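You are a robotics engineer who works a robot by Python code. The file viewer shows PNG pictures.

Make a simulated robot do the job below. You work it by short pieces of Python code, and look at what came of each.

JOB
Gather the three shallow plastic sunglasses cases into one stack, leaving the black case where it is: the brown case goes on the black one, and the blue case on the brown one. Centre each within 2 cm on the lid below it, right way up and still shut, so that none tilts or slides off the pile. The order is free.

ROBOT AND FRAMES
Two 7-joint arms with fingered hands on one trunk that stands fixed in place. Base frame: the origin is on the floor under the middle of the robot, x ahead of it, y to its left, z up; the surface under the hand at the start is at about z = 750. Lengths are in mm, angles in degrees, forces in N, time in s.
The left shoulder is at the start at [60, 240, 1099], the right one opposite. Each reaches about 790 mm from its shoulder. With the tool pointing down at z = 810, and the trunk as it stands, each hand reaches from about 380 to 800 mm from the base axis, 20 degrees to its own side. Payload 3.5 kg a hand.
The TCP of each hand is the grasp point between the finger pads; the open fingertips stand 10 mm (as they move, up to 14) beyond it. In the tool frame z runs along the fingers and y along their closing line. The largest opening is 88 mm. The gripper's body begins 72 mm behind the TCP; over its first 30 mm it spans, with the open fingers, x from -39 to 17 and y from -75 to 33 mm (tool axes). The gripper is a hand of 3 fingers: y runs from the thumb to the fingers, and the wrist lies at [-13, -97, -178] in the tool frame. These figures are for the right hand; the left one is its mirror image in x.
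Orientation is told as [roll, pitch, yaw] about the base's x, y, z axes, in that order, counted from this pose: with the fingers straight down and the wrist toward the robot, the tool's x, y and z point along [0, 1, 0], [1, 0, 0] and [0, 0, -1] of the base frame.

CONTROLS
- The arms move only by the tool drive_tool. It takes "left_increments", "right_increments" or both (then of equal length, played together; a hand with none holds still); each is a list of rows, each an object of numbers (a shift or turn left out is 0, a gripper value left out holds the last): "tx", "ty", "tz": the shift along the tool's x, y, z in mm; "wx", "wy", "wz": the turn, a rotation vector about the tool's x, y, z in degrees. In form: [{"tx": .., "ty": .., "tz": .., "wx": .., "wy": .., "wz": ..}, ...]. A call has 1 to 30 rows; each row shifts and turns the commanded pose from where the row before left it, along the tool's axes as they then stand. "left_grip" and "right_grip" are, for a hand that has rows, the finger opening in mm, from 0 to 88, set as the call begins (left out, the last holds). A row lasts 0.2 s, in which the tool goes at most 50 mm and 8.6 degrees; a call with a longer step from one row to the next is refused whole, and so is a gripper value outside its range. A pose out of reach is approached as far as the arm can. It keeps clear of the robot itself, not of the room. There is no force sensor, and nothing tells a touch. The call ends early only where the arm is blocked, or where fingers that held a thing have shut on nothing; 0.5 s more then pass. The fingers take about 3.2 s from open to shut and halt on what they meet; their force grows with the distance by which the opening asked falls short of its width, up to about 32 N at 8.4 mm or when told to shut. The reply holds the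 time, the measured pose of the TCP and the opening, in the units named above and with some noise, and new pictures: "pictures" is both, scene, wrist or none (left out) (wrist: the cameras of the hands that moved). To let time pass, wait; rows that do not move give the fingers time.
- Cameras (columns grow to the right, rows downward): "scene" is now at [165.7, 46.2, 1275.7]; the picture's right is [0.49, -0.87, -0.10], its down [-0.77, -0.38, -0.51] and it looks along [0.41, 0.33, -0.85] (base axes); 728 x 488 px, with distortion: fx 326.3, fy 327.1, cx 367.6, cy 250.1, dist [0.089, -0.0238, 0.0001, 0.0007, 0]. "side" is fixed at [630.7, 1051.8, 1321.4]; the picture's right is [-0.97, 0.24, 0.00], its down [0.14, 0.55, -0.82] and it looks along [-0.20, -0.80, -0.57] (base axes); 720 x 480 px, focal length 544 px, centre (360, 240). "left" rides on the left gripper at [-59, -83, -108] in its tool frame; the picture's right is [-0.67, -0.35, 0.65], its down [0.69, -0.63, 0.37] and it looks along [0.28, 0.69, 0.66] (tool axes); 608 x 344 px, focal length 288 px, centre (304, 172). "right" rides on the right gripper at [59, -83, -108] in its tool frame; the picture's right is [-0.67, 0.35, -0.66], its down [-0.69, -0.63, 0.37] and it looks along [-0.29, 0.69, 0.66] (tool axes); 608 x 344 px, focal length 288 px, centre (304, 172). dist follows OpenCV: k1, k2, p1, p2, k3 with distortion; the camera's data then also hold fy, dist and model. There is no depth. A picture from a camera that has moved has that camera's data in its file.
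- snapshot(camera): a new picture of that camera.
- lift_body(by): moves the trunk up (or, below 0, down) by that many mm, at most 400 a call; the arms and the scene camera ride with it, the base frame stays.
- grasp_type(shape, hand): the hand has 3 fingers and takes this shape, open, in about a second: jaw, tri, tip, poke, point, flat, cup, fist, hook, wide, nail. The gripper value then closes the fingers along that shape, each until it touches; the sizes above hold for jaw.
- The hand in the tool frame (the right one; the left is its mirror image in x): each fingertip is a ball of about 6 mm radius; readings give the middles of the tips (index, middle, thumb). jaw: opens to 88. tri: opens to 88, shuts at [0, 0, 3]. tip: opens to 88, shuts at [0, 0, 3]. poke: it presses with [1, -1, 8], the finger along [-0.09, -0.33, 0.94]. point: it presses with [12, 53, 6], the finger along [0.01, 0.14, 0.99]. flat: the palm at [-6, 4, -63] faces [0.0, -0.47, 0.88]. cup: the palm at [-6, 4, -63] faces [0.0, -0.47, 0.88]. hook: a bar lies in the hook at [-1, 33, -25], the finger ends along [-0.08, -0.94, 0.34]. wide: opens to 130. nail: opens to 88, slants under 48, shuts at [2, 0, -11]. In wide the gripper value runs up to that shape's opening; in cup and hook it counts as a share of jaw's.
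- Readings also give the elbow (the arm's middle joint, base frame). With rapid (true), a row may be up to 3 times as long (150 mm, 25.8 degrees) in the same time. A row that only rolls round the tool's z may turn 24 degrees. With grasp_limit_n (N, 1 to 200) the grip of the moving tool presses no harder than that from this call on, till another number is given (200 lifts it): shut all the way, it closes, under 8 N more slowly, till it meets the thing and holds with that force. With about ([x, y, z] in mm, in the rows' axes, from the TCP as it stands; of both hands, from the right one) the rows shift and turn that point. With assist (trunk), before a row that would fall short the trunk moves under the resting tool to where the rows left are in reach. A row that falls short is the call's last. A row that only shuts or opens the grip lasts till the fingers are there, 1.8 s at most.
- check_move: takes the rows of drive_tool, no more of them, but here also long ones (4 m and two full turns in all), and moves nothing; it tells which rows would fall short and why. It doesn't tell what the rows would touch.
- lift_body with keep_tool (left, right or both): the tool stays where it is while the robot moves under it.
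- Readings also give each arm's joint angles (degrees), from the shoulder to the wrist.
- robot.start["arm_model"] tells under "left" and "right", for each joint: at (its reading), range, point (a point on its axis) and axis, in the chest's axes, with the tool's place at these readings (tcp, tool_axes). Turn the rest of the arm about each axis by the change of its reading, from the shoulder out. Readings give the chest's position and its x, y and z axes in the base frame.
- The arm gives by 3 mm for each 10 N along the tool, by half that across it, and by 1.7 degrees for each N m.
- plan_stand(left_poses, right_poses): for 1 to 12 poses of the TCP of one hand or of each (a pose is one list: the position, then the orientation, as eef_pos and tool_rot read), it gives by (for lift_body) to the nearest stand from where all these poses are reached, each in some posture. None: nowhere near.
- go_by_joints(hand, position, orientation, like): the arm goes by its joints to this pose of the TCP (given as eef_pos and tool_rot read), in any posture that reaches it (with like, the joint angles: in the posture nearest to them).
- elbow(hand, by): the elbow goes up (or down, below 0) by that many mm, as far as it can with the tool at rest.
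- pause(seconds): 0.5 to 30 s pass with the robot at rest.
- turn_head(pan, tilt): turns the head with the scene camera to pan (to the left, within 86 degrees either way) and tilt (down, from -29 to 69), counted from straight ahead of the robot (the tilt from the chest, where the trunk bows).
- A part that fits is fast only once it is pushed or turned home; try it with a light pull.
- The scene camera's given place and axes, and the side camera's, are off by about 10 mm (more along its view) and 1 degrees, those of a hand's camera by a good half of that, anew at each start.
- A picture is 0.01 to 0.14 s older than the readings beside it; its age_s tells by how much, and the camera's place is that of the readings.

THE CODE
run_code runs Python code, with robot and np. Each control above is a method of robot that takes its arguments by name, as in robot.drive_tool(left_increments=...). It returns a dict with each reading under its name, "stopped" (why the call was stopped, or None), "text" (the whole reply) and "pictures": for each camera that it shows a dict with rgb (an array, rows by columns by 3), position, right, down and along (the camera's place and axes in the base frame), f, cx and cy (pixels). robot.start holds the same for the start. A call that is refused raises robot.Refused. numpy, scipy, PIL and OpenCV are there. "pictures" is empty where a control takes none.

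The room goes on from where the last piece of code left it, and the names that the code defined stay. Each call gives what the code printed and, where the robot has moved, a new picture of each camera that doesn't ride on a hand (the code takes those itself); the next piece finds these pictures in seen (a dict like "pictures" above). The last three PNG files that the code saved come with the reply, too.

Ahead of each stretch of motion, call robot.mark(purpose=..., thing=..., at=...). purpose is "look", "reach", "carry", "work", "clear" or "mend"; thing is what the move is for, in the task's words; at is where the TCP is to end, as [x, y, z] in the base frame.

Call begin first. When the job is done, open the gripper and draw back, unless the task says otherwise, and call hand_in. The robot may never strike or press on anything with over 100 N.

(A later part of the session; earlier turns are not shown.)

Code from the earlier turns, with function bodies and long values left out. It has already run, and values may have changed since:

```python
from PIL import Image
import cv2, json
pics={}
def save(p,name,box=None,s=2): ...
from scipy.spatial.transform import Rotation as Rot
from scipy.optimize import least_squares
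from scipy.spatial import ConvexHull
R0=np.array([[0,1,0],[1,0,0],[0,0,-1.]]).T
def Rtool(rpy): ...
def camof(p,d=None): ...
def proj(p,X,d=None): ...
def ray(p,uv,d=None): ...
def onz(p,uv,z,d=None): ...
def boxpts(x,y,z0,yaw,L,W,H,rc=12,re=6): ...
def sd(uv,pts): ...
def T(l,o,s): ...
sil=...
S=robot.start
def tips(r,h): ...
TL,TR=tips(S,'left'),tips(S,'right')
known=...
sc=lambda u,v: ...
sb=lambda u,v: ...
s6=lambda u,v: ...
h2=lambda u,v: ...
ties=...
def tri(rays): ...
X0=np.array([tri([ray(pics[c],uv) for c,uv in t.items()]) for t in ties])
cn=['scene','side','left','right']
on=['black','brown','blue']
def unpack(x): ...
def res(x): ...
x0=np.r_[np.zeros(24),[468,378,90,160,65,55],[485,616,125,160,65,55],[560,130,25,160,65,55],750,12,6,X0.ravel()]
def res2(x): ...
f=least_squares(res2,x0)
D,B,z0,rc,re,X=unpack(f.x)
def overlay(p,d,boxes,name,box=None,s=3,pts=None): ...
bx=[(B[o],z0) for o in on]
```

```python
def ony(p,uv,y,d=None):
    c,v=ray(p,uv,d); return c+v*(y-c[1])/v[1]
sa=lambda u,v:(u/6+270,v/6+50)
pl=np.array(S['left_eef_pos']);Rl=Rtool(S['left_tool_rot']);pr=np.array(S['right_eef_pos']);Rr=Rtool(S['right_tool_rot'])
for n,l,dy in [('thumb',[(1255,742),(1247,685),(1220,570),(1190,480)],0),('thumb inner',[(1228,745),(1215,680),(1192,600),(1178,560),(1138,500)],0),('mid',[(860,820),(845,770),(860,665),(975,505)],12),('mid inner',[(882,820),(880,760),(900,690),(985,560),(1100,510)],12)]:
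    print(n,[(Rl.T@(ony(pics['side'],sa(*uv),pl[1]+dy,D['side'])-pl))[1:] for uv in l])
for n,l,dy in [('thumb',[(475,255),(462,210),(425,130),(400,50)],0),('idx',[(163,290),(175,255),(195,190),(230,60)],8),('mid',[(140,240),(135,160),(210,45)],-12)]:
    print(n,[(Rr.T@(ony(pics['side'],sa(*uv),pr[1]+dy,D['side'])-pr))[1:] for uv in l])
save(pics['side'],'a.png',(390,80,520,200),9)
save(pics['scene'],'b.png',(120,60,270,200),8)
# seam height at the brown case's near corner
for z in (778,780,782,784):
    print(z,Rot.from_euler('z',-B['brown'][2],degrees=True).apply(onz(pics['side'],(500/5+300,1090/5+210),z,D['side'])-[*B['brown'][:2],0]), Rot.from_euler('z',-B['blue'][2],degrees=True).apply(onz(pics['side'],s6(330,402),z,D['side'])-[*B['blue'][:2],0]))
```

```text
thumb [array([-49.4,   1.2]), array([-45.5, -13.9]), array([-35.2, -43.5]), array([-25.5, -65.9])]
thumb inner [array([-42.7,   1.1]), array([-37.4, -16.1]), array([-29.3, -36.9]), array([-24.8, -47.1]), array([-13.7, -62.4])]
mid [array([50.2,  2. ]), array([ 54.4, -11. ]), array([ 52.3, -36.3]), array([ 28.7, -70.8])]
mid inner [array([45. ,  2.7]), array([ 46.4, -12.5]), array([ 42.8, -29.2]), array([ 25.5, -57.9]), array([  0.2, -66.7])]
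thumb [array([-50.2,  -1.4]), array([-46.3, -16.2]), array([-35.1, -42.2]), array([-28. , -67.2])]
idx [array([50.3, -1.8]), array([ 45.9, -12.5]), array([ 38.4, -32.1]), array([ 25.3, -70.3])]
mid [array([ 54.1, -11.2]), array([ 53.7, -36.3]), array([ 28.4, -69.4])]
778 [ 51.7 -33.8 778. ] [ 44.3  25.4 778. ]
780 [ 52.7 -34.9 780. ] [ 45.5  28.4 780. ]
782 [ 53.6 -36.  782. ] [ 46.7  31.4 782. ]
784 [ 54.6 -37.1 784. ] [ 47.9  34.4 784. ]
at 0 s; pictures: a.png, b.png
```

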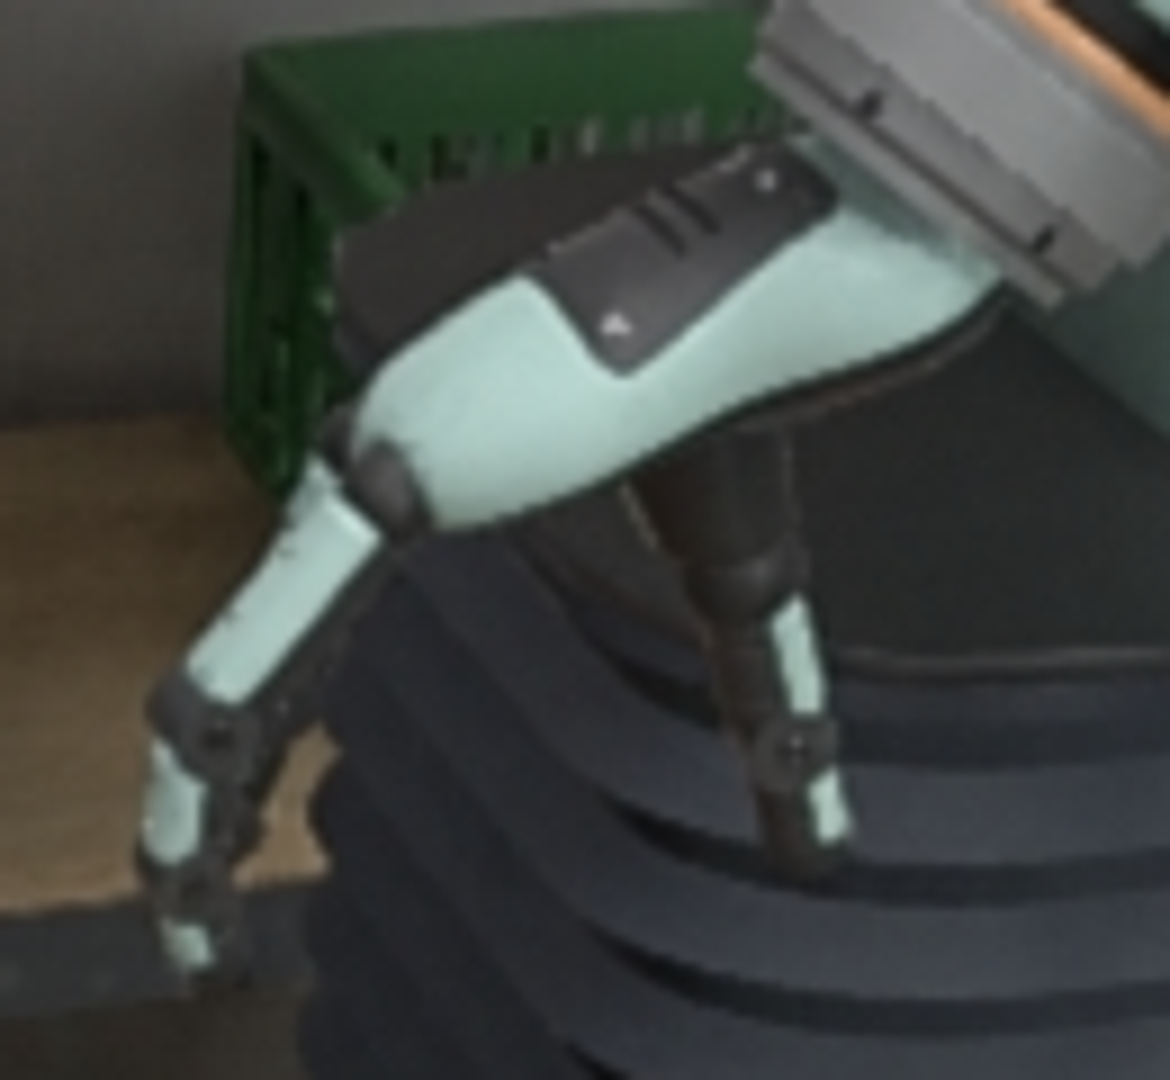

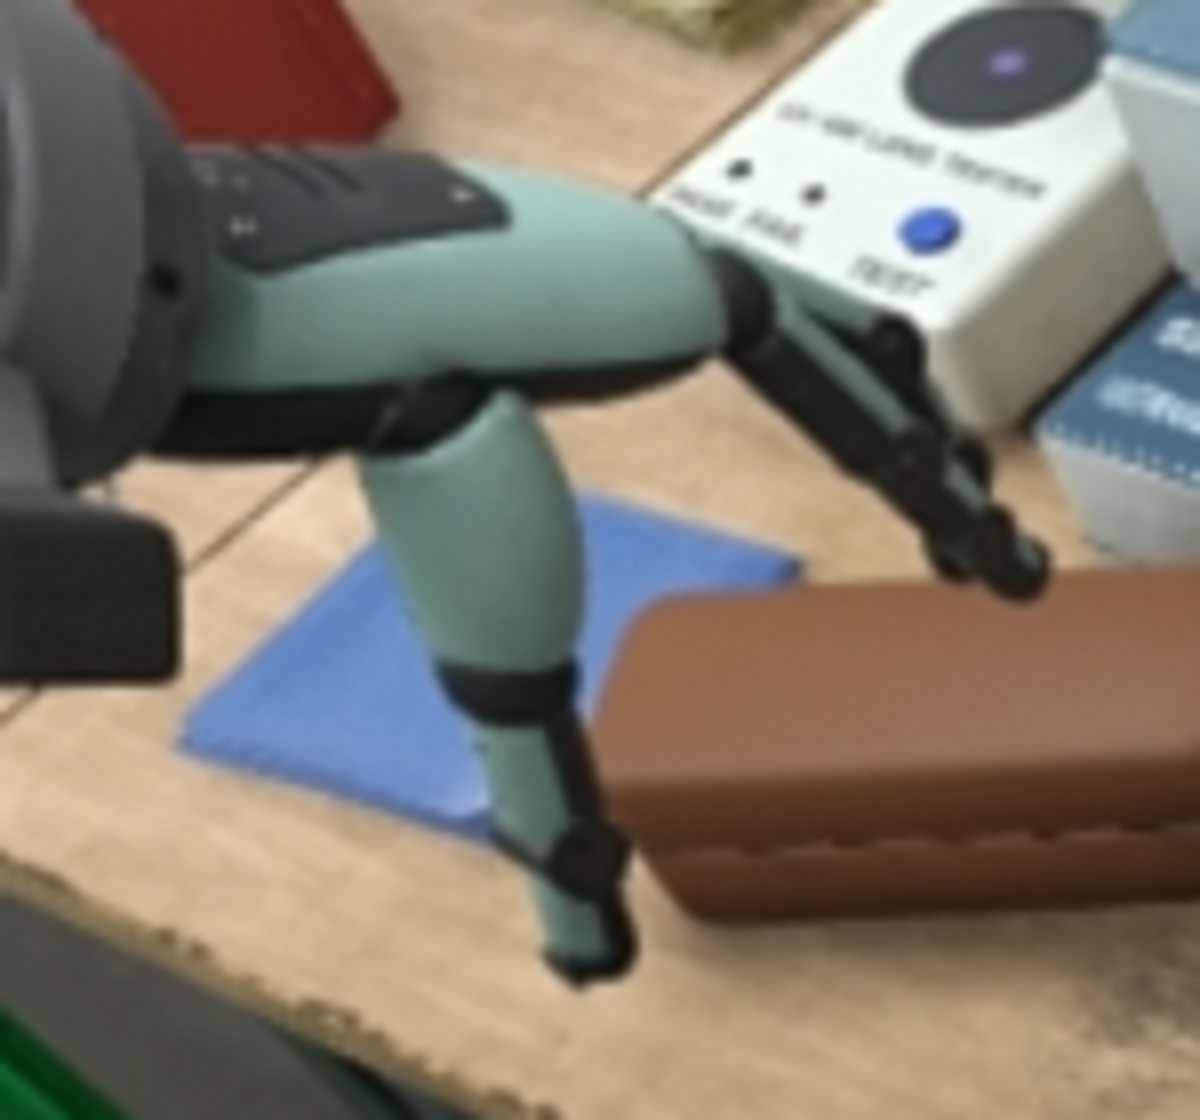

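```python
from scipy.spatial.transform import Slerp
from scipy.interpolate import BSpline
cur=dict(p=np.array(S['left_eef_pos'],float),R=Rtool(S['left_tool_rot']))
def torows(poses,p,R):
    rows=[]
    for q,Q in poses:
        t=R.T@(np.array(q)-p); w=Rot.from_matrix(R.T@Q).as_rotvec(degrees=True)
        rows.append(dict(zip(['tx','ty','tz','wx','wy','wz'],map(float,np.r_[t,w])))); p,R=np.array(q,float),Q
    return rows
def curve(p,R,ctrl,rpy,n,rot=(0,1)):
    C=np.array([p]+list(ctrl),float); k=min(2,len(C)-1)
    kn=np.r_[[0]*k,np.linspace(0,1,len(C)-k+1),[1]*k]
    Pp=BSpline(kn,C,k)(np.linspace(0,1,600)); L=np.r_[0,np.cumsum(np.linalg.norm(np.diff(Pp,axis=0),axis=1))]; L/=L[-1]
    t=np.arange(1,n+1)/n; s=t*t*(3-2*t)
    sl=Slerp([0,1],Rot.from_matrix([R,Rtool(rpy)])); u=np.clip((s-rot[0])/(rot[1]-rot[0]),0,1)
    return [(np.array([np.interp(a,L,Pp[:,i]) for i in range(3)]),sl(b).as_matrix()) for a,b in zip(s,u)]
def show(r):
    print({k:r[k] for k in ['stopped','time_s','left_eef_pos','left_tool_rot','left_grip_width','left_fingertips','left_joint angles','left_elbow','right_eef_pos','chest position']})
def go(poses,**kw):
    r=robot.drive_tool(left_increments=torows(poses,cur['p'],cur['R']),**kw)
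    cur['p'],cur['R']=poses[-1]; show(r); return r
route=[([470,590,900],[0,-5,29.3]),([487,610,796],[0,-5,29.3]),([487,610,880],[0,-5,29.3]),([469,379,880],[0,-5,0]),([469,379,850],[0,-5,0]),([469,379,920],[0,-5,0]),([568,132,880],[0,0,-70]),([568,132,796],[0,0,-70]),([560,170,930],[0,0,-60]),([469,379,935],[0,0,0]),([469,379,905],[0,0,0]),([430,400,1000],[0,0,0])]
r=robot.check_move(left_increments=torows([(p,Rtool(o)) for p,o in route],cur['p'],cur['R']))
print(r['text'])
```

```text
every row is in reach
left fingertips at the last pose, as now bent (base frame): [[478.0, 394.0, 999.0], [479.0, 408.0, 998.0], [379.0, 399.0, 1000.0]]
at 0 s; pictures: scene, side
```

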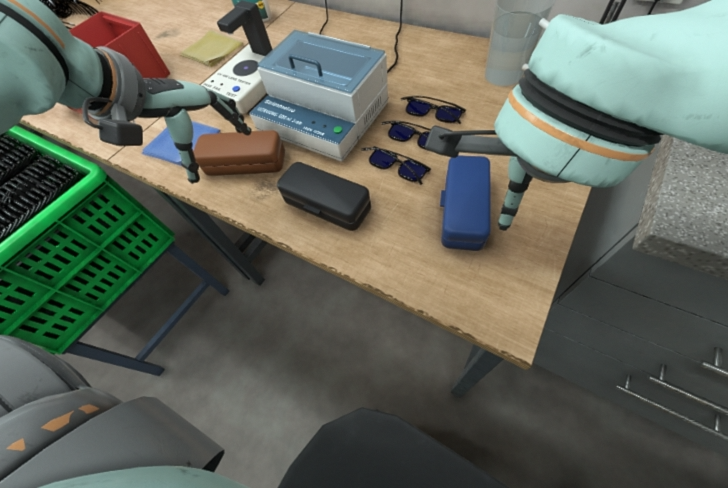

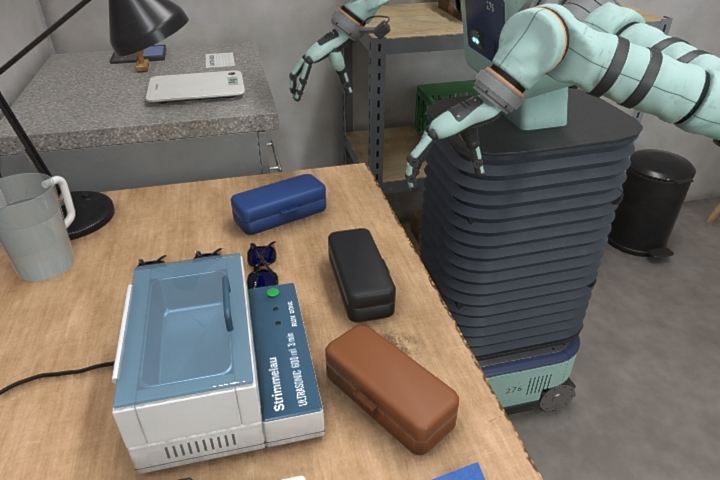

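```python
robot.mark(purpose='reach',thing='brown case',at=[487.4,610.5,794])
r1=go(curve(cur['p'],cur['R'],[[487.4,610.5,930],[487.4,610.5,830]],[0,-5,29.3],12,rot=(0,.9)),pictures='both')
p1=dict(r1['pictures']); print(p1.keys())
if 'side' not in p1: p1['side']=robot.snapshot(camera='side')['pictures']['side']
overlay(p1['left'],D['left'],bx,'a.png',None,2,tips(r1,'left'))
overlay(p1['side'],D['side'],bx,'b.png',(300,240,520,470),5,tips(r1,'left'))
overlay(p1['scene'],D['scene'],bx,'c.png',(140,60,400,250),5,tips(r1,'left'))
```

```text
{'stopped': None, 'time_s': 3.6, 'left_eef_pos': [485.1, 609.7, 829.5], 'left_tool_rot': [-0.1, -4.8, 29.1], 'left_grip_width': 87.7, 'left_fingertips': [[-5.6, 48.5, 2.5], [8.8, 49.8, 3.0], [0.1, -50.5, 0.5]], 'left_joint angles': [3.7, 75.0, 7.2, 89.8, 68.5, -62.0, 52.9], 'left_elbow': [93.8, 533.5, 1014.7], 'right_eef_pos': [463.3, 59.1, 959.4], 'chest position': [33.1, 2.6, 1100.7]}
dict_keys(['scene', 'left'])
at 4 s; pictures: scene, side, a.png, b.png, c.png
```

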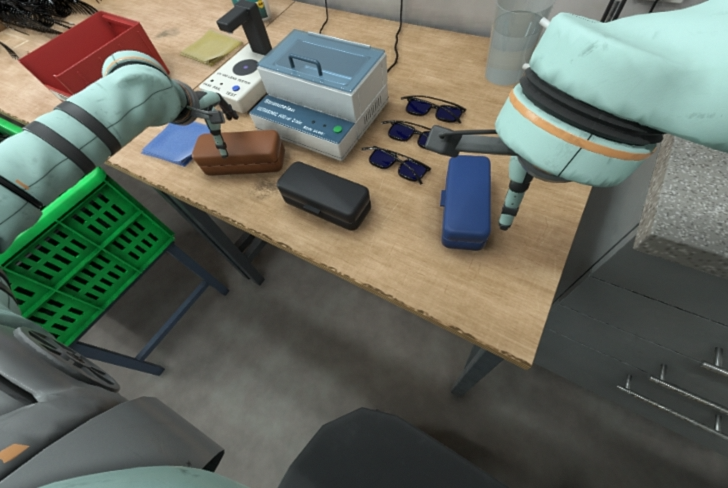

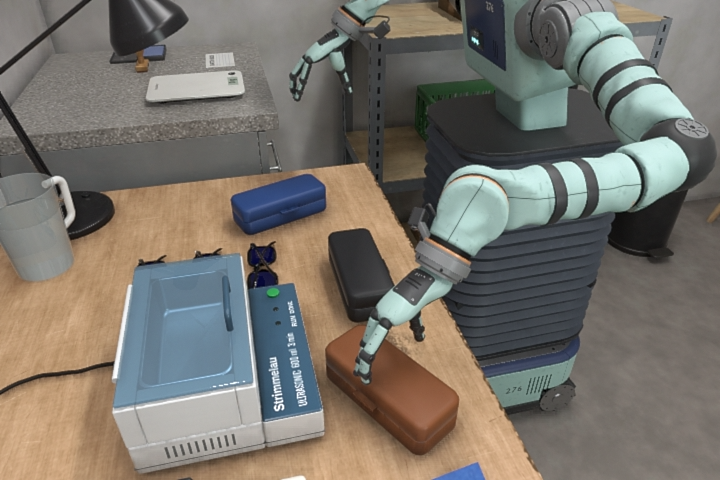

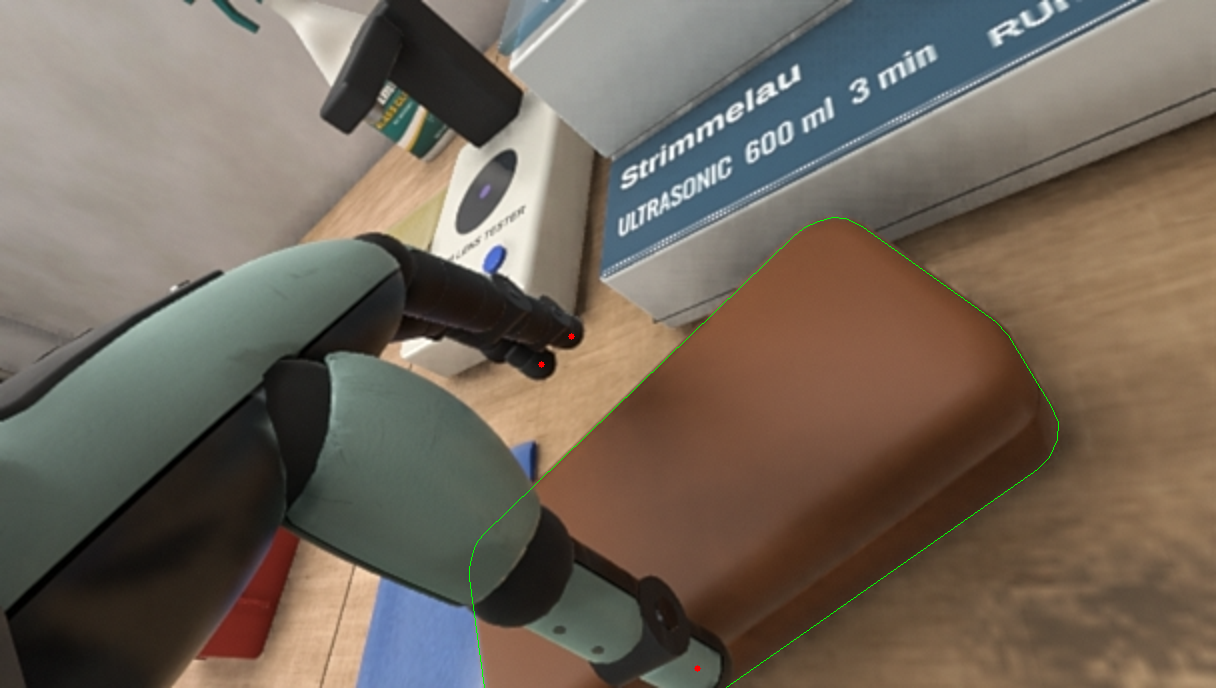

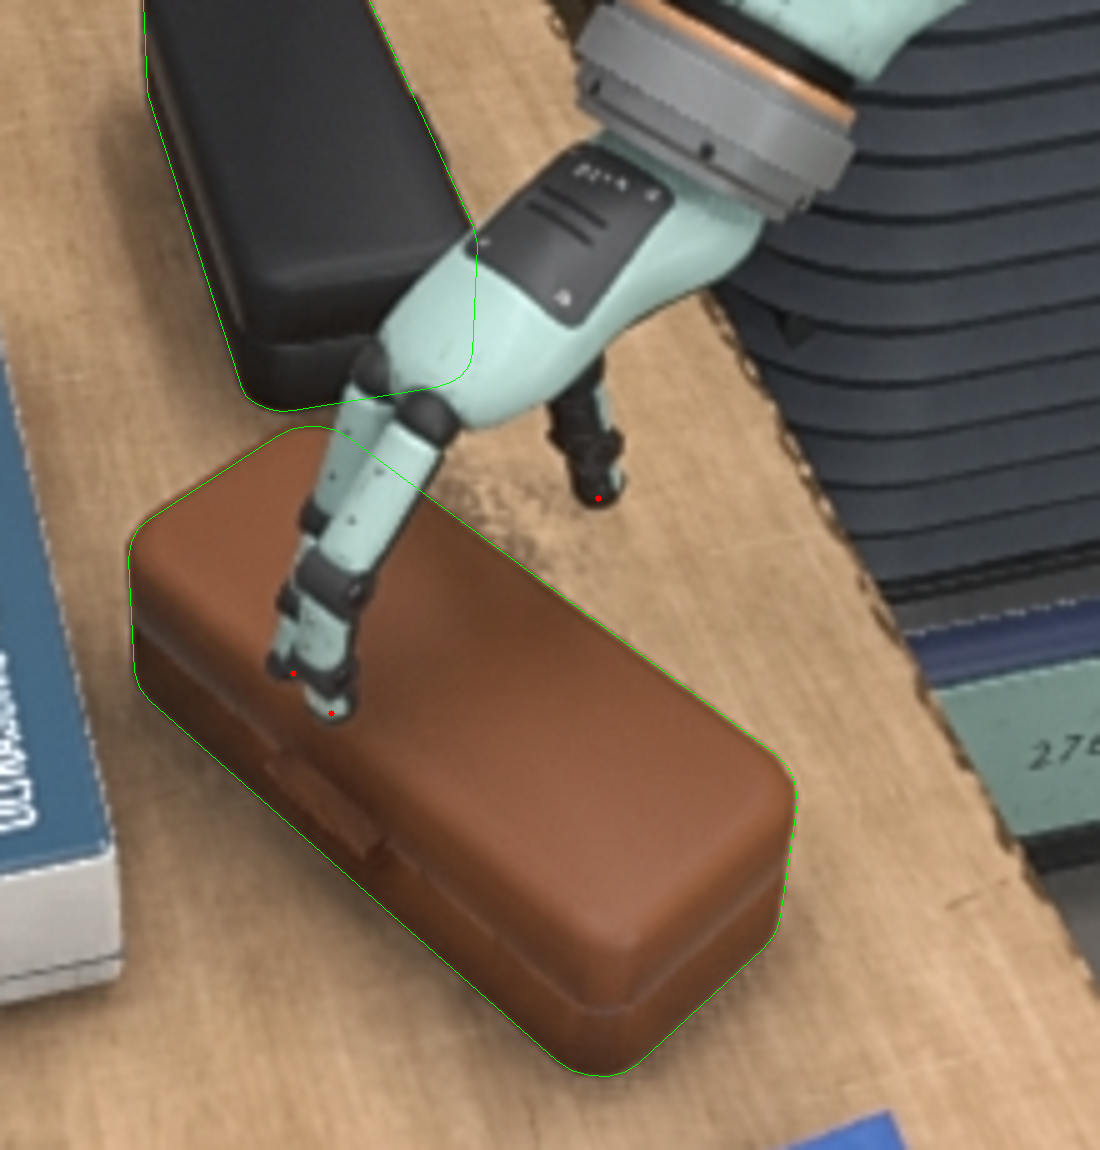

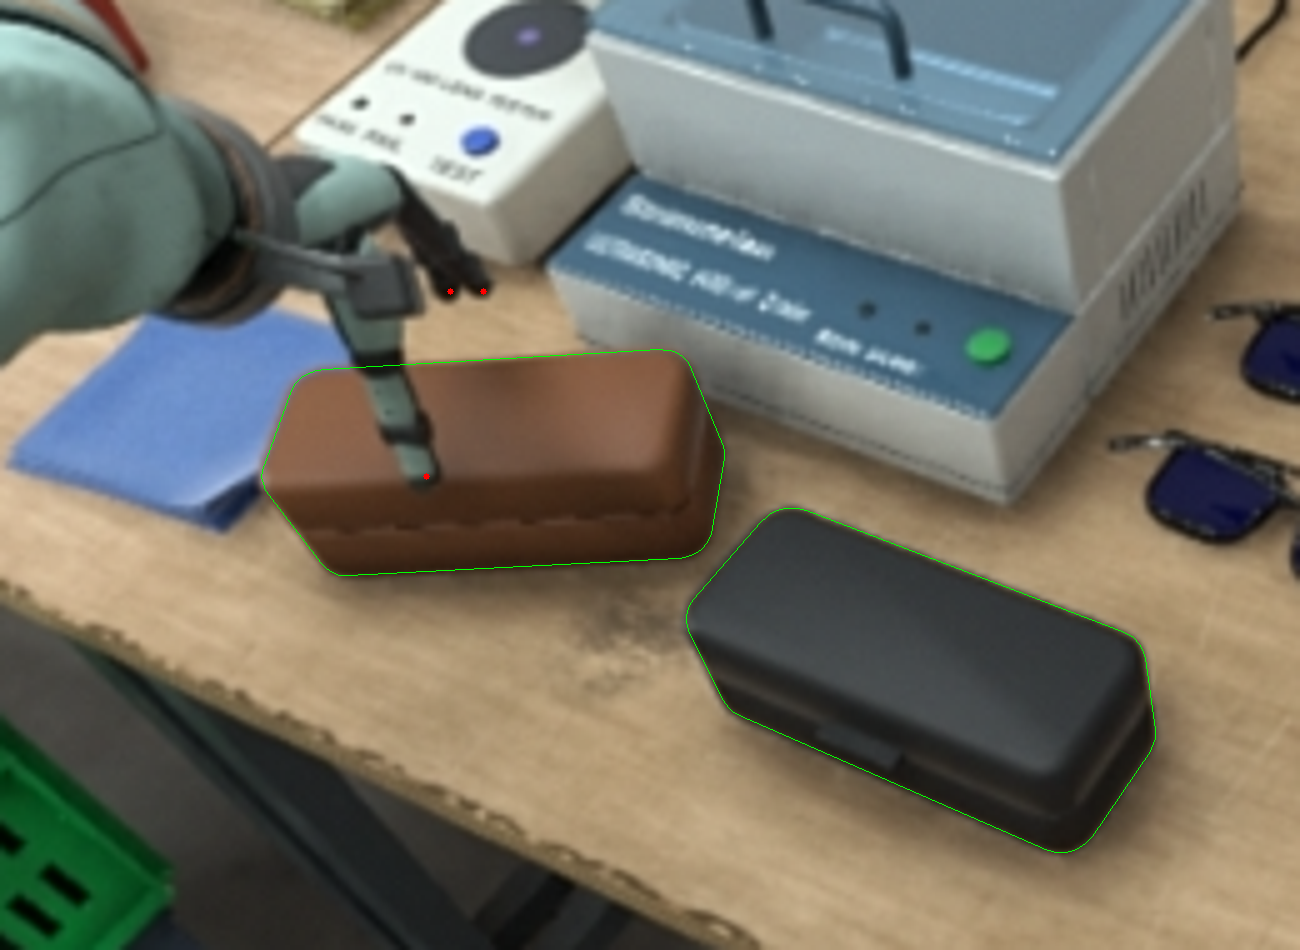

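```python
def sync(r): cur['p']=np.array(r['left_eef_pos'],float); cur['R']=Rtool(r['left_tool_rot'])
def snaps(): 
    return {c:robot.snapshot(camera=c)['pictures'][c] for c in ['scene','side','left']}
sync(r1)
r2=go(curve(cur['p'],cur['R'],[[487.2,610.3,793]],[0,-5,29.3],5))
if r2['stopped'] is None and abs(r2['left_eef_pos'][2]-793)<2.5:
    r2=robot.drive_tool(left_increments=[{}],left_grip=0,grasp_limit_n=15); show(r2); print(r2['text'])
p2=snaps()
overlay(p2['left'],D['left'],bx,'a.png',None,2,tips(r2,'left'))
overlay(p2['side'],D['side'],bx,'b.png',(300,240,520,470),5,tips(r2,'left'))
overlay(p2['scene'],D['scene'],bx,'c.png',(140,60,400,250),5,tips(r2,'left'))
print(tips(r2,'left'))
```

```text
{'stopped': None, 'time_s': 4.8, 'left_eef_pos': [488.9, 610.4, 795.4], 'left_tool_rot': [-0.2, -5.2, 29.5], 'left_grip_width': 87.8, 'left_fingertips': [[-4.6, 50.0, 2.0], [8.8, 49.8, 3.0], [0.1, -50.5, 0.5]], 'left_joint angles': [5.6, 70.8, 4.0, 87.0, 62.9, -58.6, 52.0], 'left_elbow': [99.0, 525.1, 992.9], 'right_eef_pos': [463.4, 59.1, 959.4], 'chest position': [33.2, 2.6, 1100.7]}
{'stopped': None, 'time_s': 6.3, 'left_eef_pos': [489.0, 610.3, 795.6], 'left_tool_rot': [-0.2, -5.2, 29.5], 'left_grip_width': 71.4, 'left_fingertips': [[-4.9, 40.0, 4.5], [9.2, 40.9, 3.2], [0.8, -40.1, 2.4]], 'left_joint angles': [5.7, 70.8, 3.9, 87.0, 63.0, -58.6, 52.0], 'left_elbow': [94.3, 525.3, 992.4], 'right_eef_pos': [463.4, 58.9, 959.3], 'chest position': [33.1, 2.3, 1100.8]}
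time_s: 6.3
left_eef_pos: [489.0, 610.3, 795.6]
left_tool_rot: [-0.2, -5.2, 29.5]
left_grip_width: 71.4
left_shape: jaw
left_fingertips: [[-4.9, 40.0, 4.5], [9.2, 40.9, 3.2], [0.8, -40.1, 2.4]]
left_joint angles: [5.7, 70.8, 3.9, 87.0, 63.0, -58.6, 52.0]
left_elbow: [94.3, 525.3, 992.4]
right_eef_pos: [463.4, 58.9, 959.3]
right_tool_rot: [-0.1, 0.2, 0.0]
right_grip_width: 87.7
right_shape: jaw
right_fingertips: [[4.8, 49.0, 2.2], [-9.4, 50.2, 2.9], [0.1, -49.4, 0.3]]
right_joint angles: [119.5, 31.4, -89.3, 109.0, -140.3, 97.1, -102.2]
right_elbow: [378.0, -232.4, 1219.5]
left joints allow a turn about the tool's z of: [90.0, -130.0]
trunk travel left (down, up): [-181.0, 273.0]
chest position: [33.1, 2.3, 1100.8]
chest axes: [[0.9798, -0.0004, -0.2], [0.0, 1.0, -0.0017], [0.2, 0.0017, 0.9798]]
head pan, tilt: [30.0, 48.9]
[[526.4 625.8 794.8]
 [520.2 638.5 796.1]
 [454.  591.4 789.6]]
at 6 s; pictures: scene, side, a.png, b.png, c.png
```

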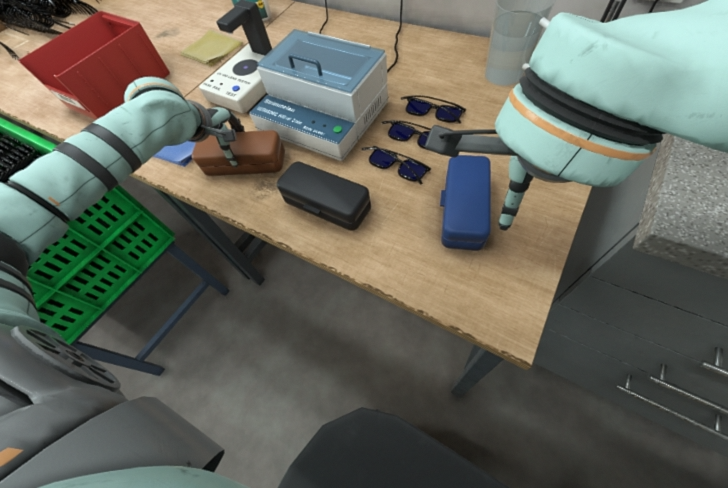

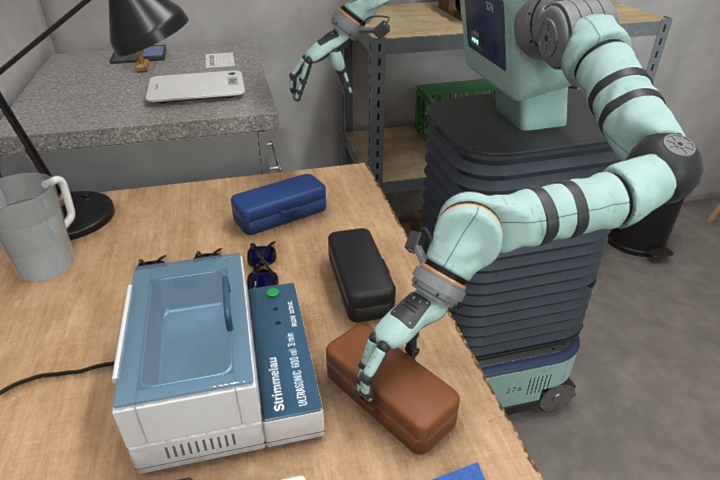

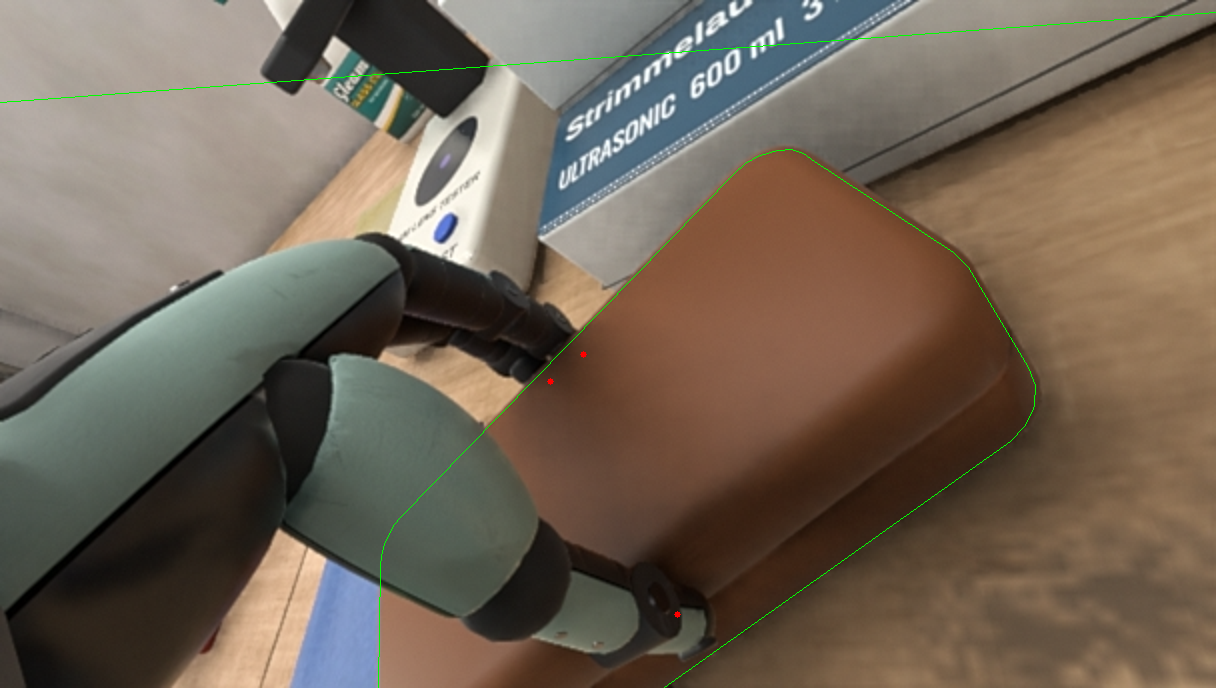

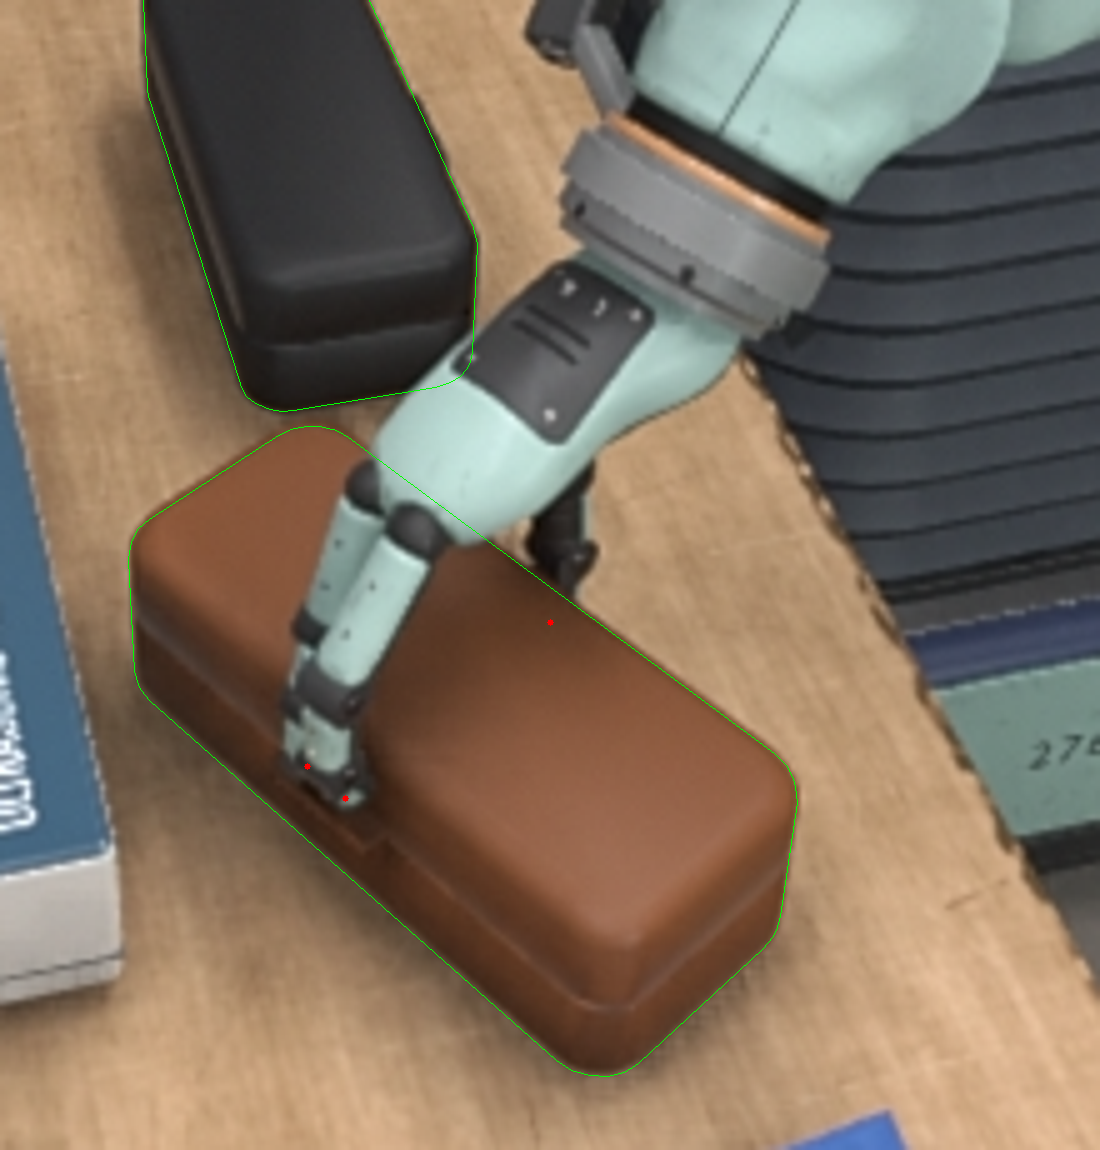

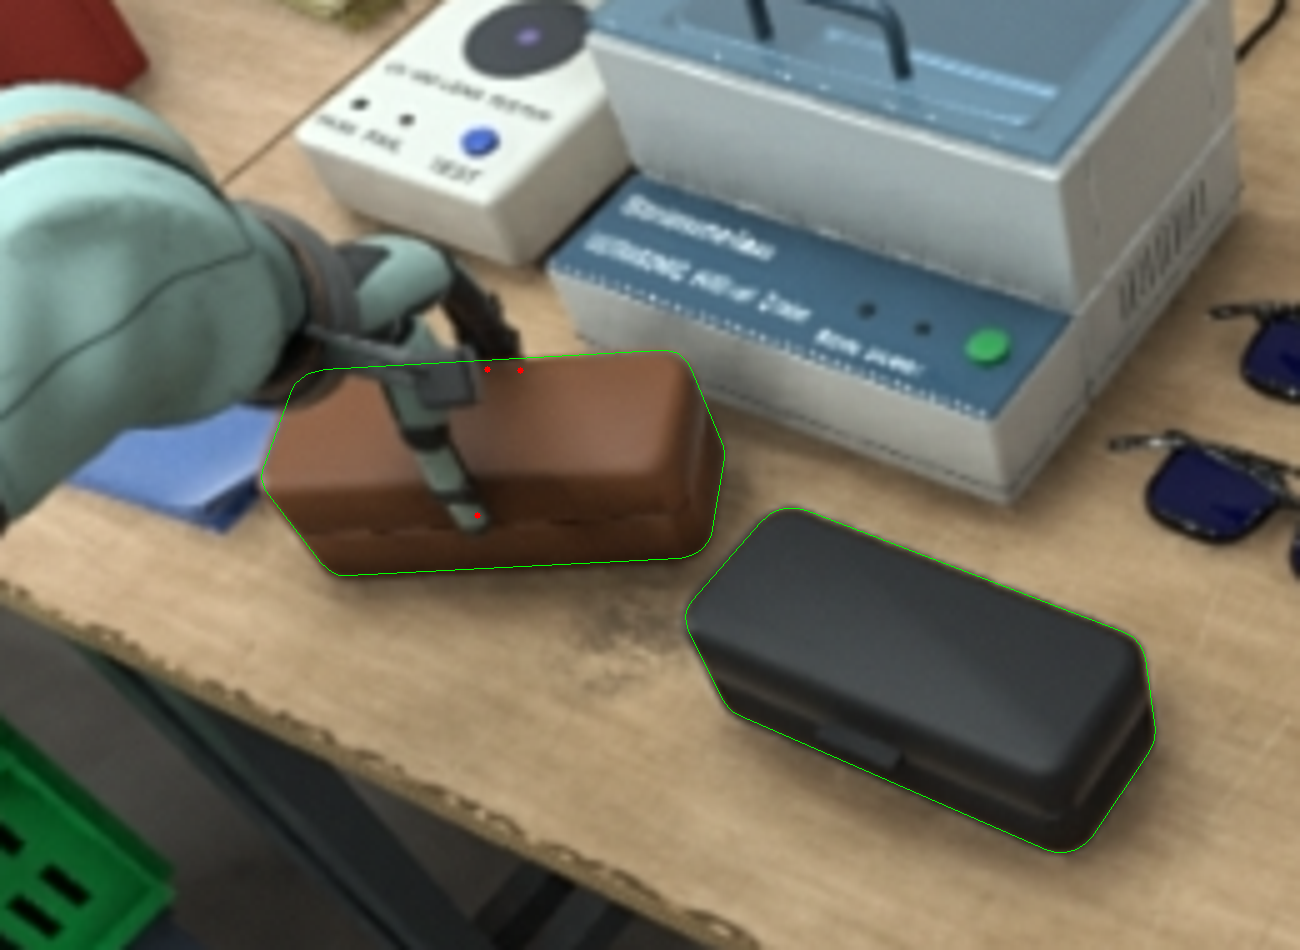

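```python
robot.mark(purpose='carry',thing='brown case',at=[470.5,378.5,850])
cur['p']=np.array([489.2,610.6,793.6])
r3=go(curve(cur['p'],cur['R'],[[488.5,610,816]],[0,-5,29.3],4))
p3=snaps()
dz=np.array(r3['left_eef_pos'])-r2['left_eef_pos']
b=B['brown'].copy(); b[:2]+=dz[:2]; bb=[(b,z0+dz[2])]
overlay(p3['left'],D['left'],bb,'a.png',None,2)
overlay(p3['side'],D['side'],bb,'b.png',(300,240,520,470),5)
```

```text
{'stopped': None, 'time_s': 7.5, 'left_eef_pos': [486.2, 609.0, 817.9], 'left_tool_rot': [-0.1, -5.1, 29.7], 'left_grip_width': 71.0, 'left_fingertips': [[-4.9, 40.0, 4.5], [9.2, 40.9, 3.2], [0.8, -40.1, 2.4]], 'left_joint angles': [4.6, 73.3, 5.7, 88.9, 65.7, -60.8, 53.3], 'left_elbow': [96.7, 526.1, 1007.2], 'right_eef_pos': [463.6, 59.3, 959.3], 'chest position': [33.4, 2.8, 1100.7]}
at 8 s; pictures: scene, side, a.png, b.png
```

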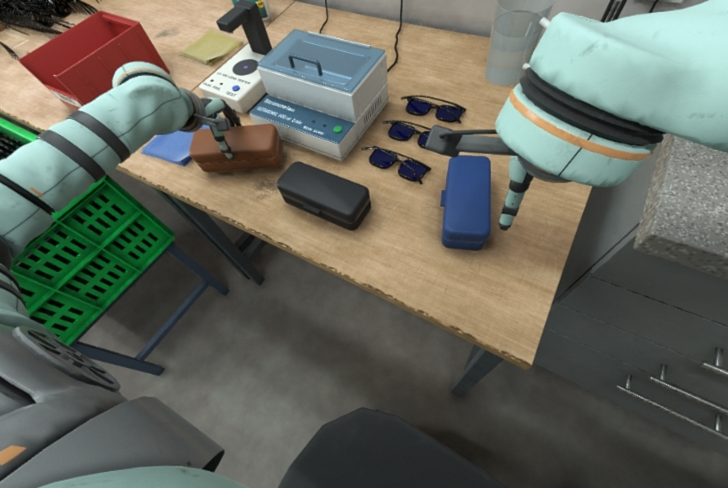

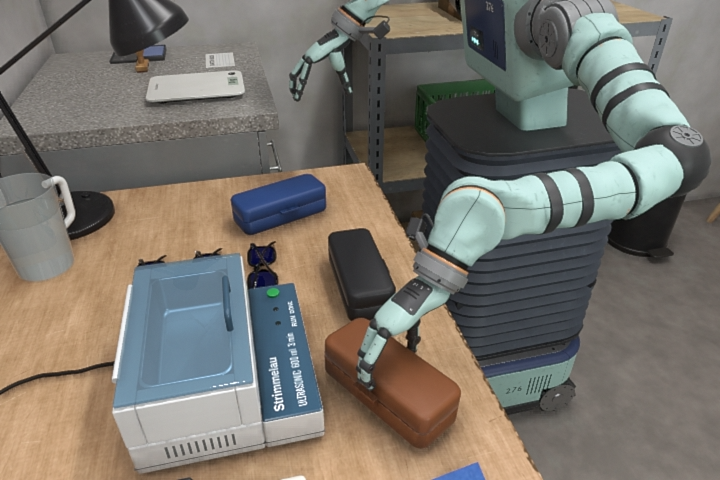

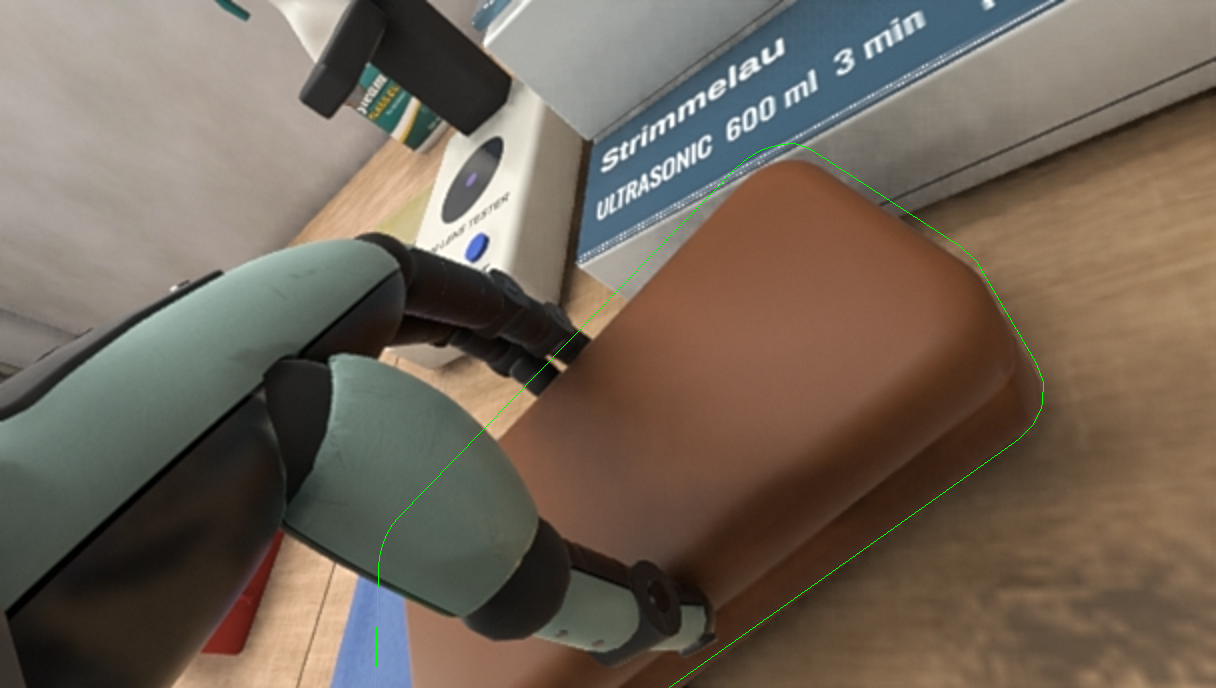

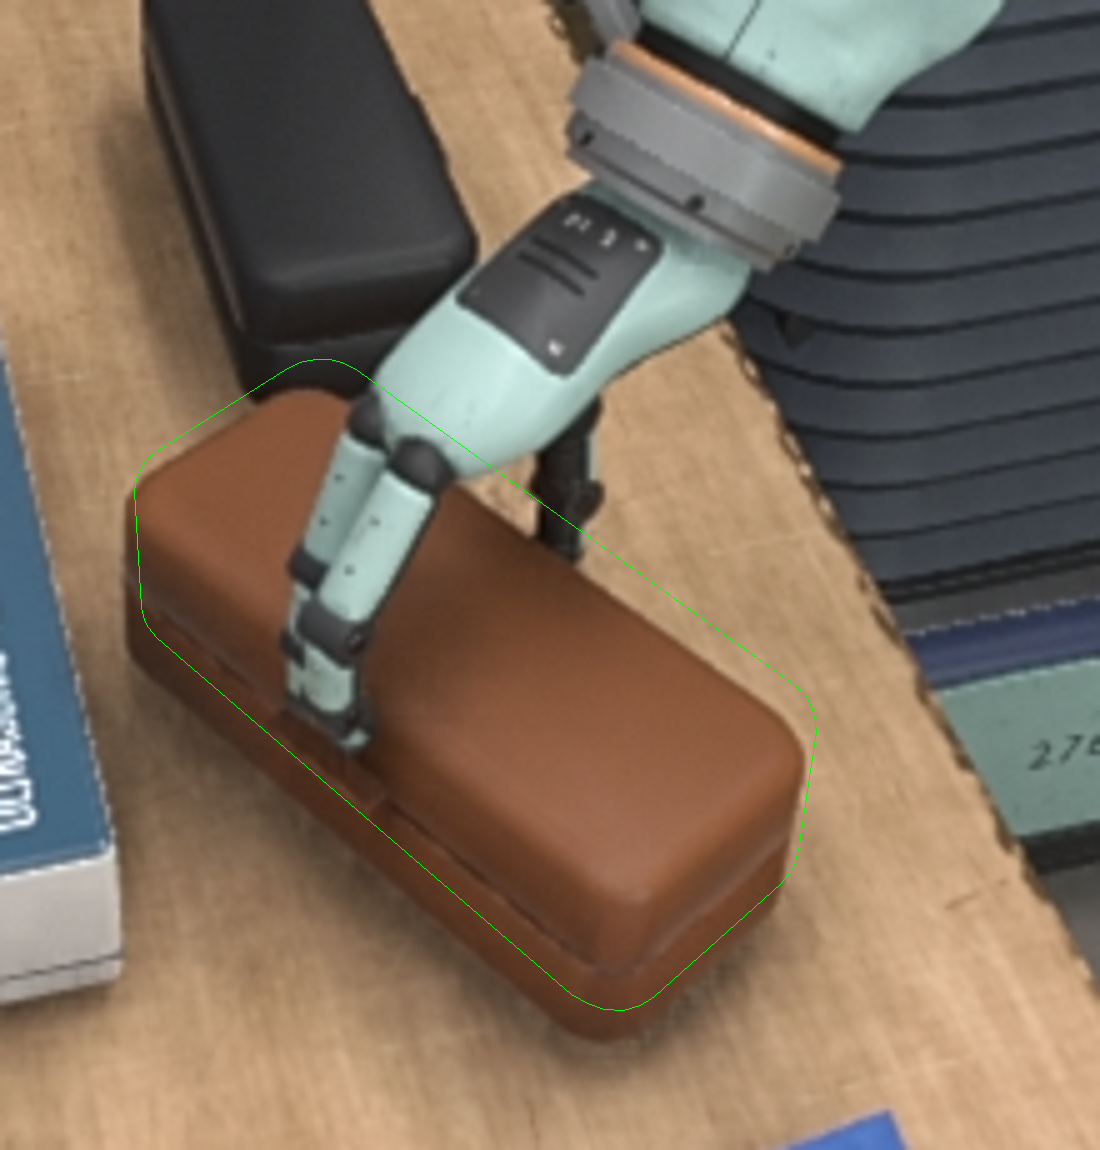

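```python
p3b=snaps()
rr=robot.snapshot(camera='side'); show(rr)
def strip(ps,box,s,name):
    ims=[Image.fromarray(np.asarray(p['rgb']).astype(np.uint8)).crop(box) for p in ps]
    ims=[np.array(i.resize((int(i.width*s),int(i.height*s)),Image.BICUBIC)) for i in ims]
    Image.fromarray(np.hstack(ims)).save(name)
strip([p2['side'],p3b['side']],(315,310,470,460),5.5,'a.png')
overlay(p3b['left'],D['left'],bb,'b.png',None,2,tips(rr,'left'))
overlay(p3b['scene'],D['scene'],bb,'c.png',(170,100,310,190),9,tips(rr,'left'))
```

```text
Traceback (most recent call last):
  File "code11", line 3, in <module>
    rr=robot.snapshot(camera='side'); show(rr)
                                      ~~~~^^^^
  File "code7", line 19, in show
    print({k:r[k] for k in ['stopped','time_s','left_eef_pos','left_tool_rot','left_grip_width','left_fingertips','left_joint angles','left_elbow','right_eef_pos','chest position']})
             ~^^^
KeyError: 'time_s'
at 8 s; pictures: none, as the robot has not moved
```

```python
def strip(ps,box,s,name):
    ims=[Image.fromarray(np.asarray(p['rgb']).astype(np.uint8)).crop(box) for p in ps]
    ims=[np.array(i.resize((int(i.width*s),int(i.height*s)),Image.BICUBIC)) for i in ims]
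    Image.fromarray(np.hstack(ims)).save(name)
strip([p2['side'],p3b['side']],(315,310,470,460),5,'a.png')
overlay(p3b['left'],D['left'],bb,'b.png',None,2,tips(r3,'left'))
overlay(p3b['scene'],D['scene'],bb,'c.png',(170,100,310,190),9,tips(r3,'left'))
```

```text
at 8 s; pictures: a.png, b.png, c.png
```

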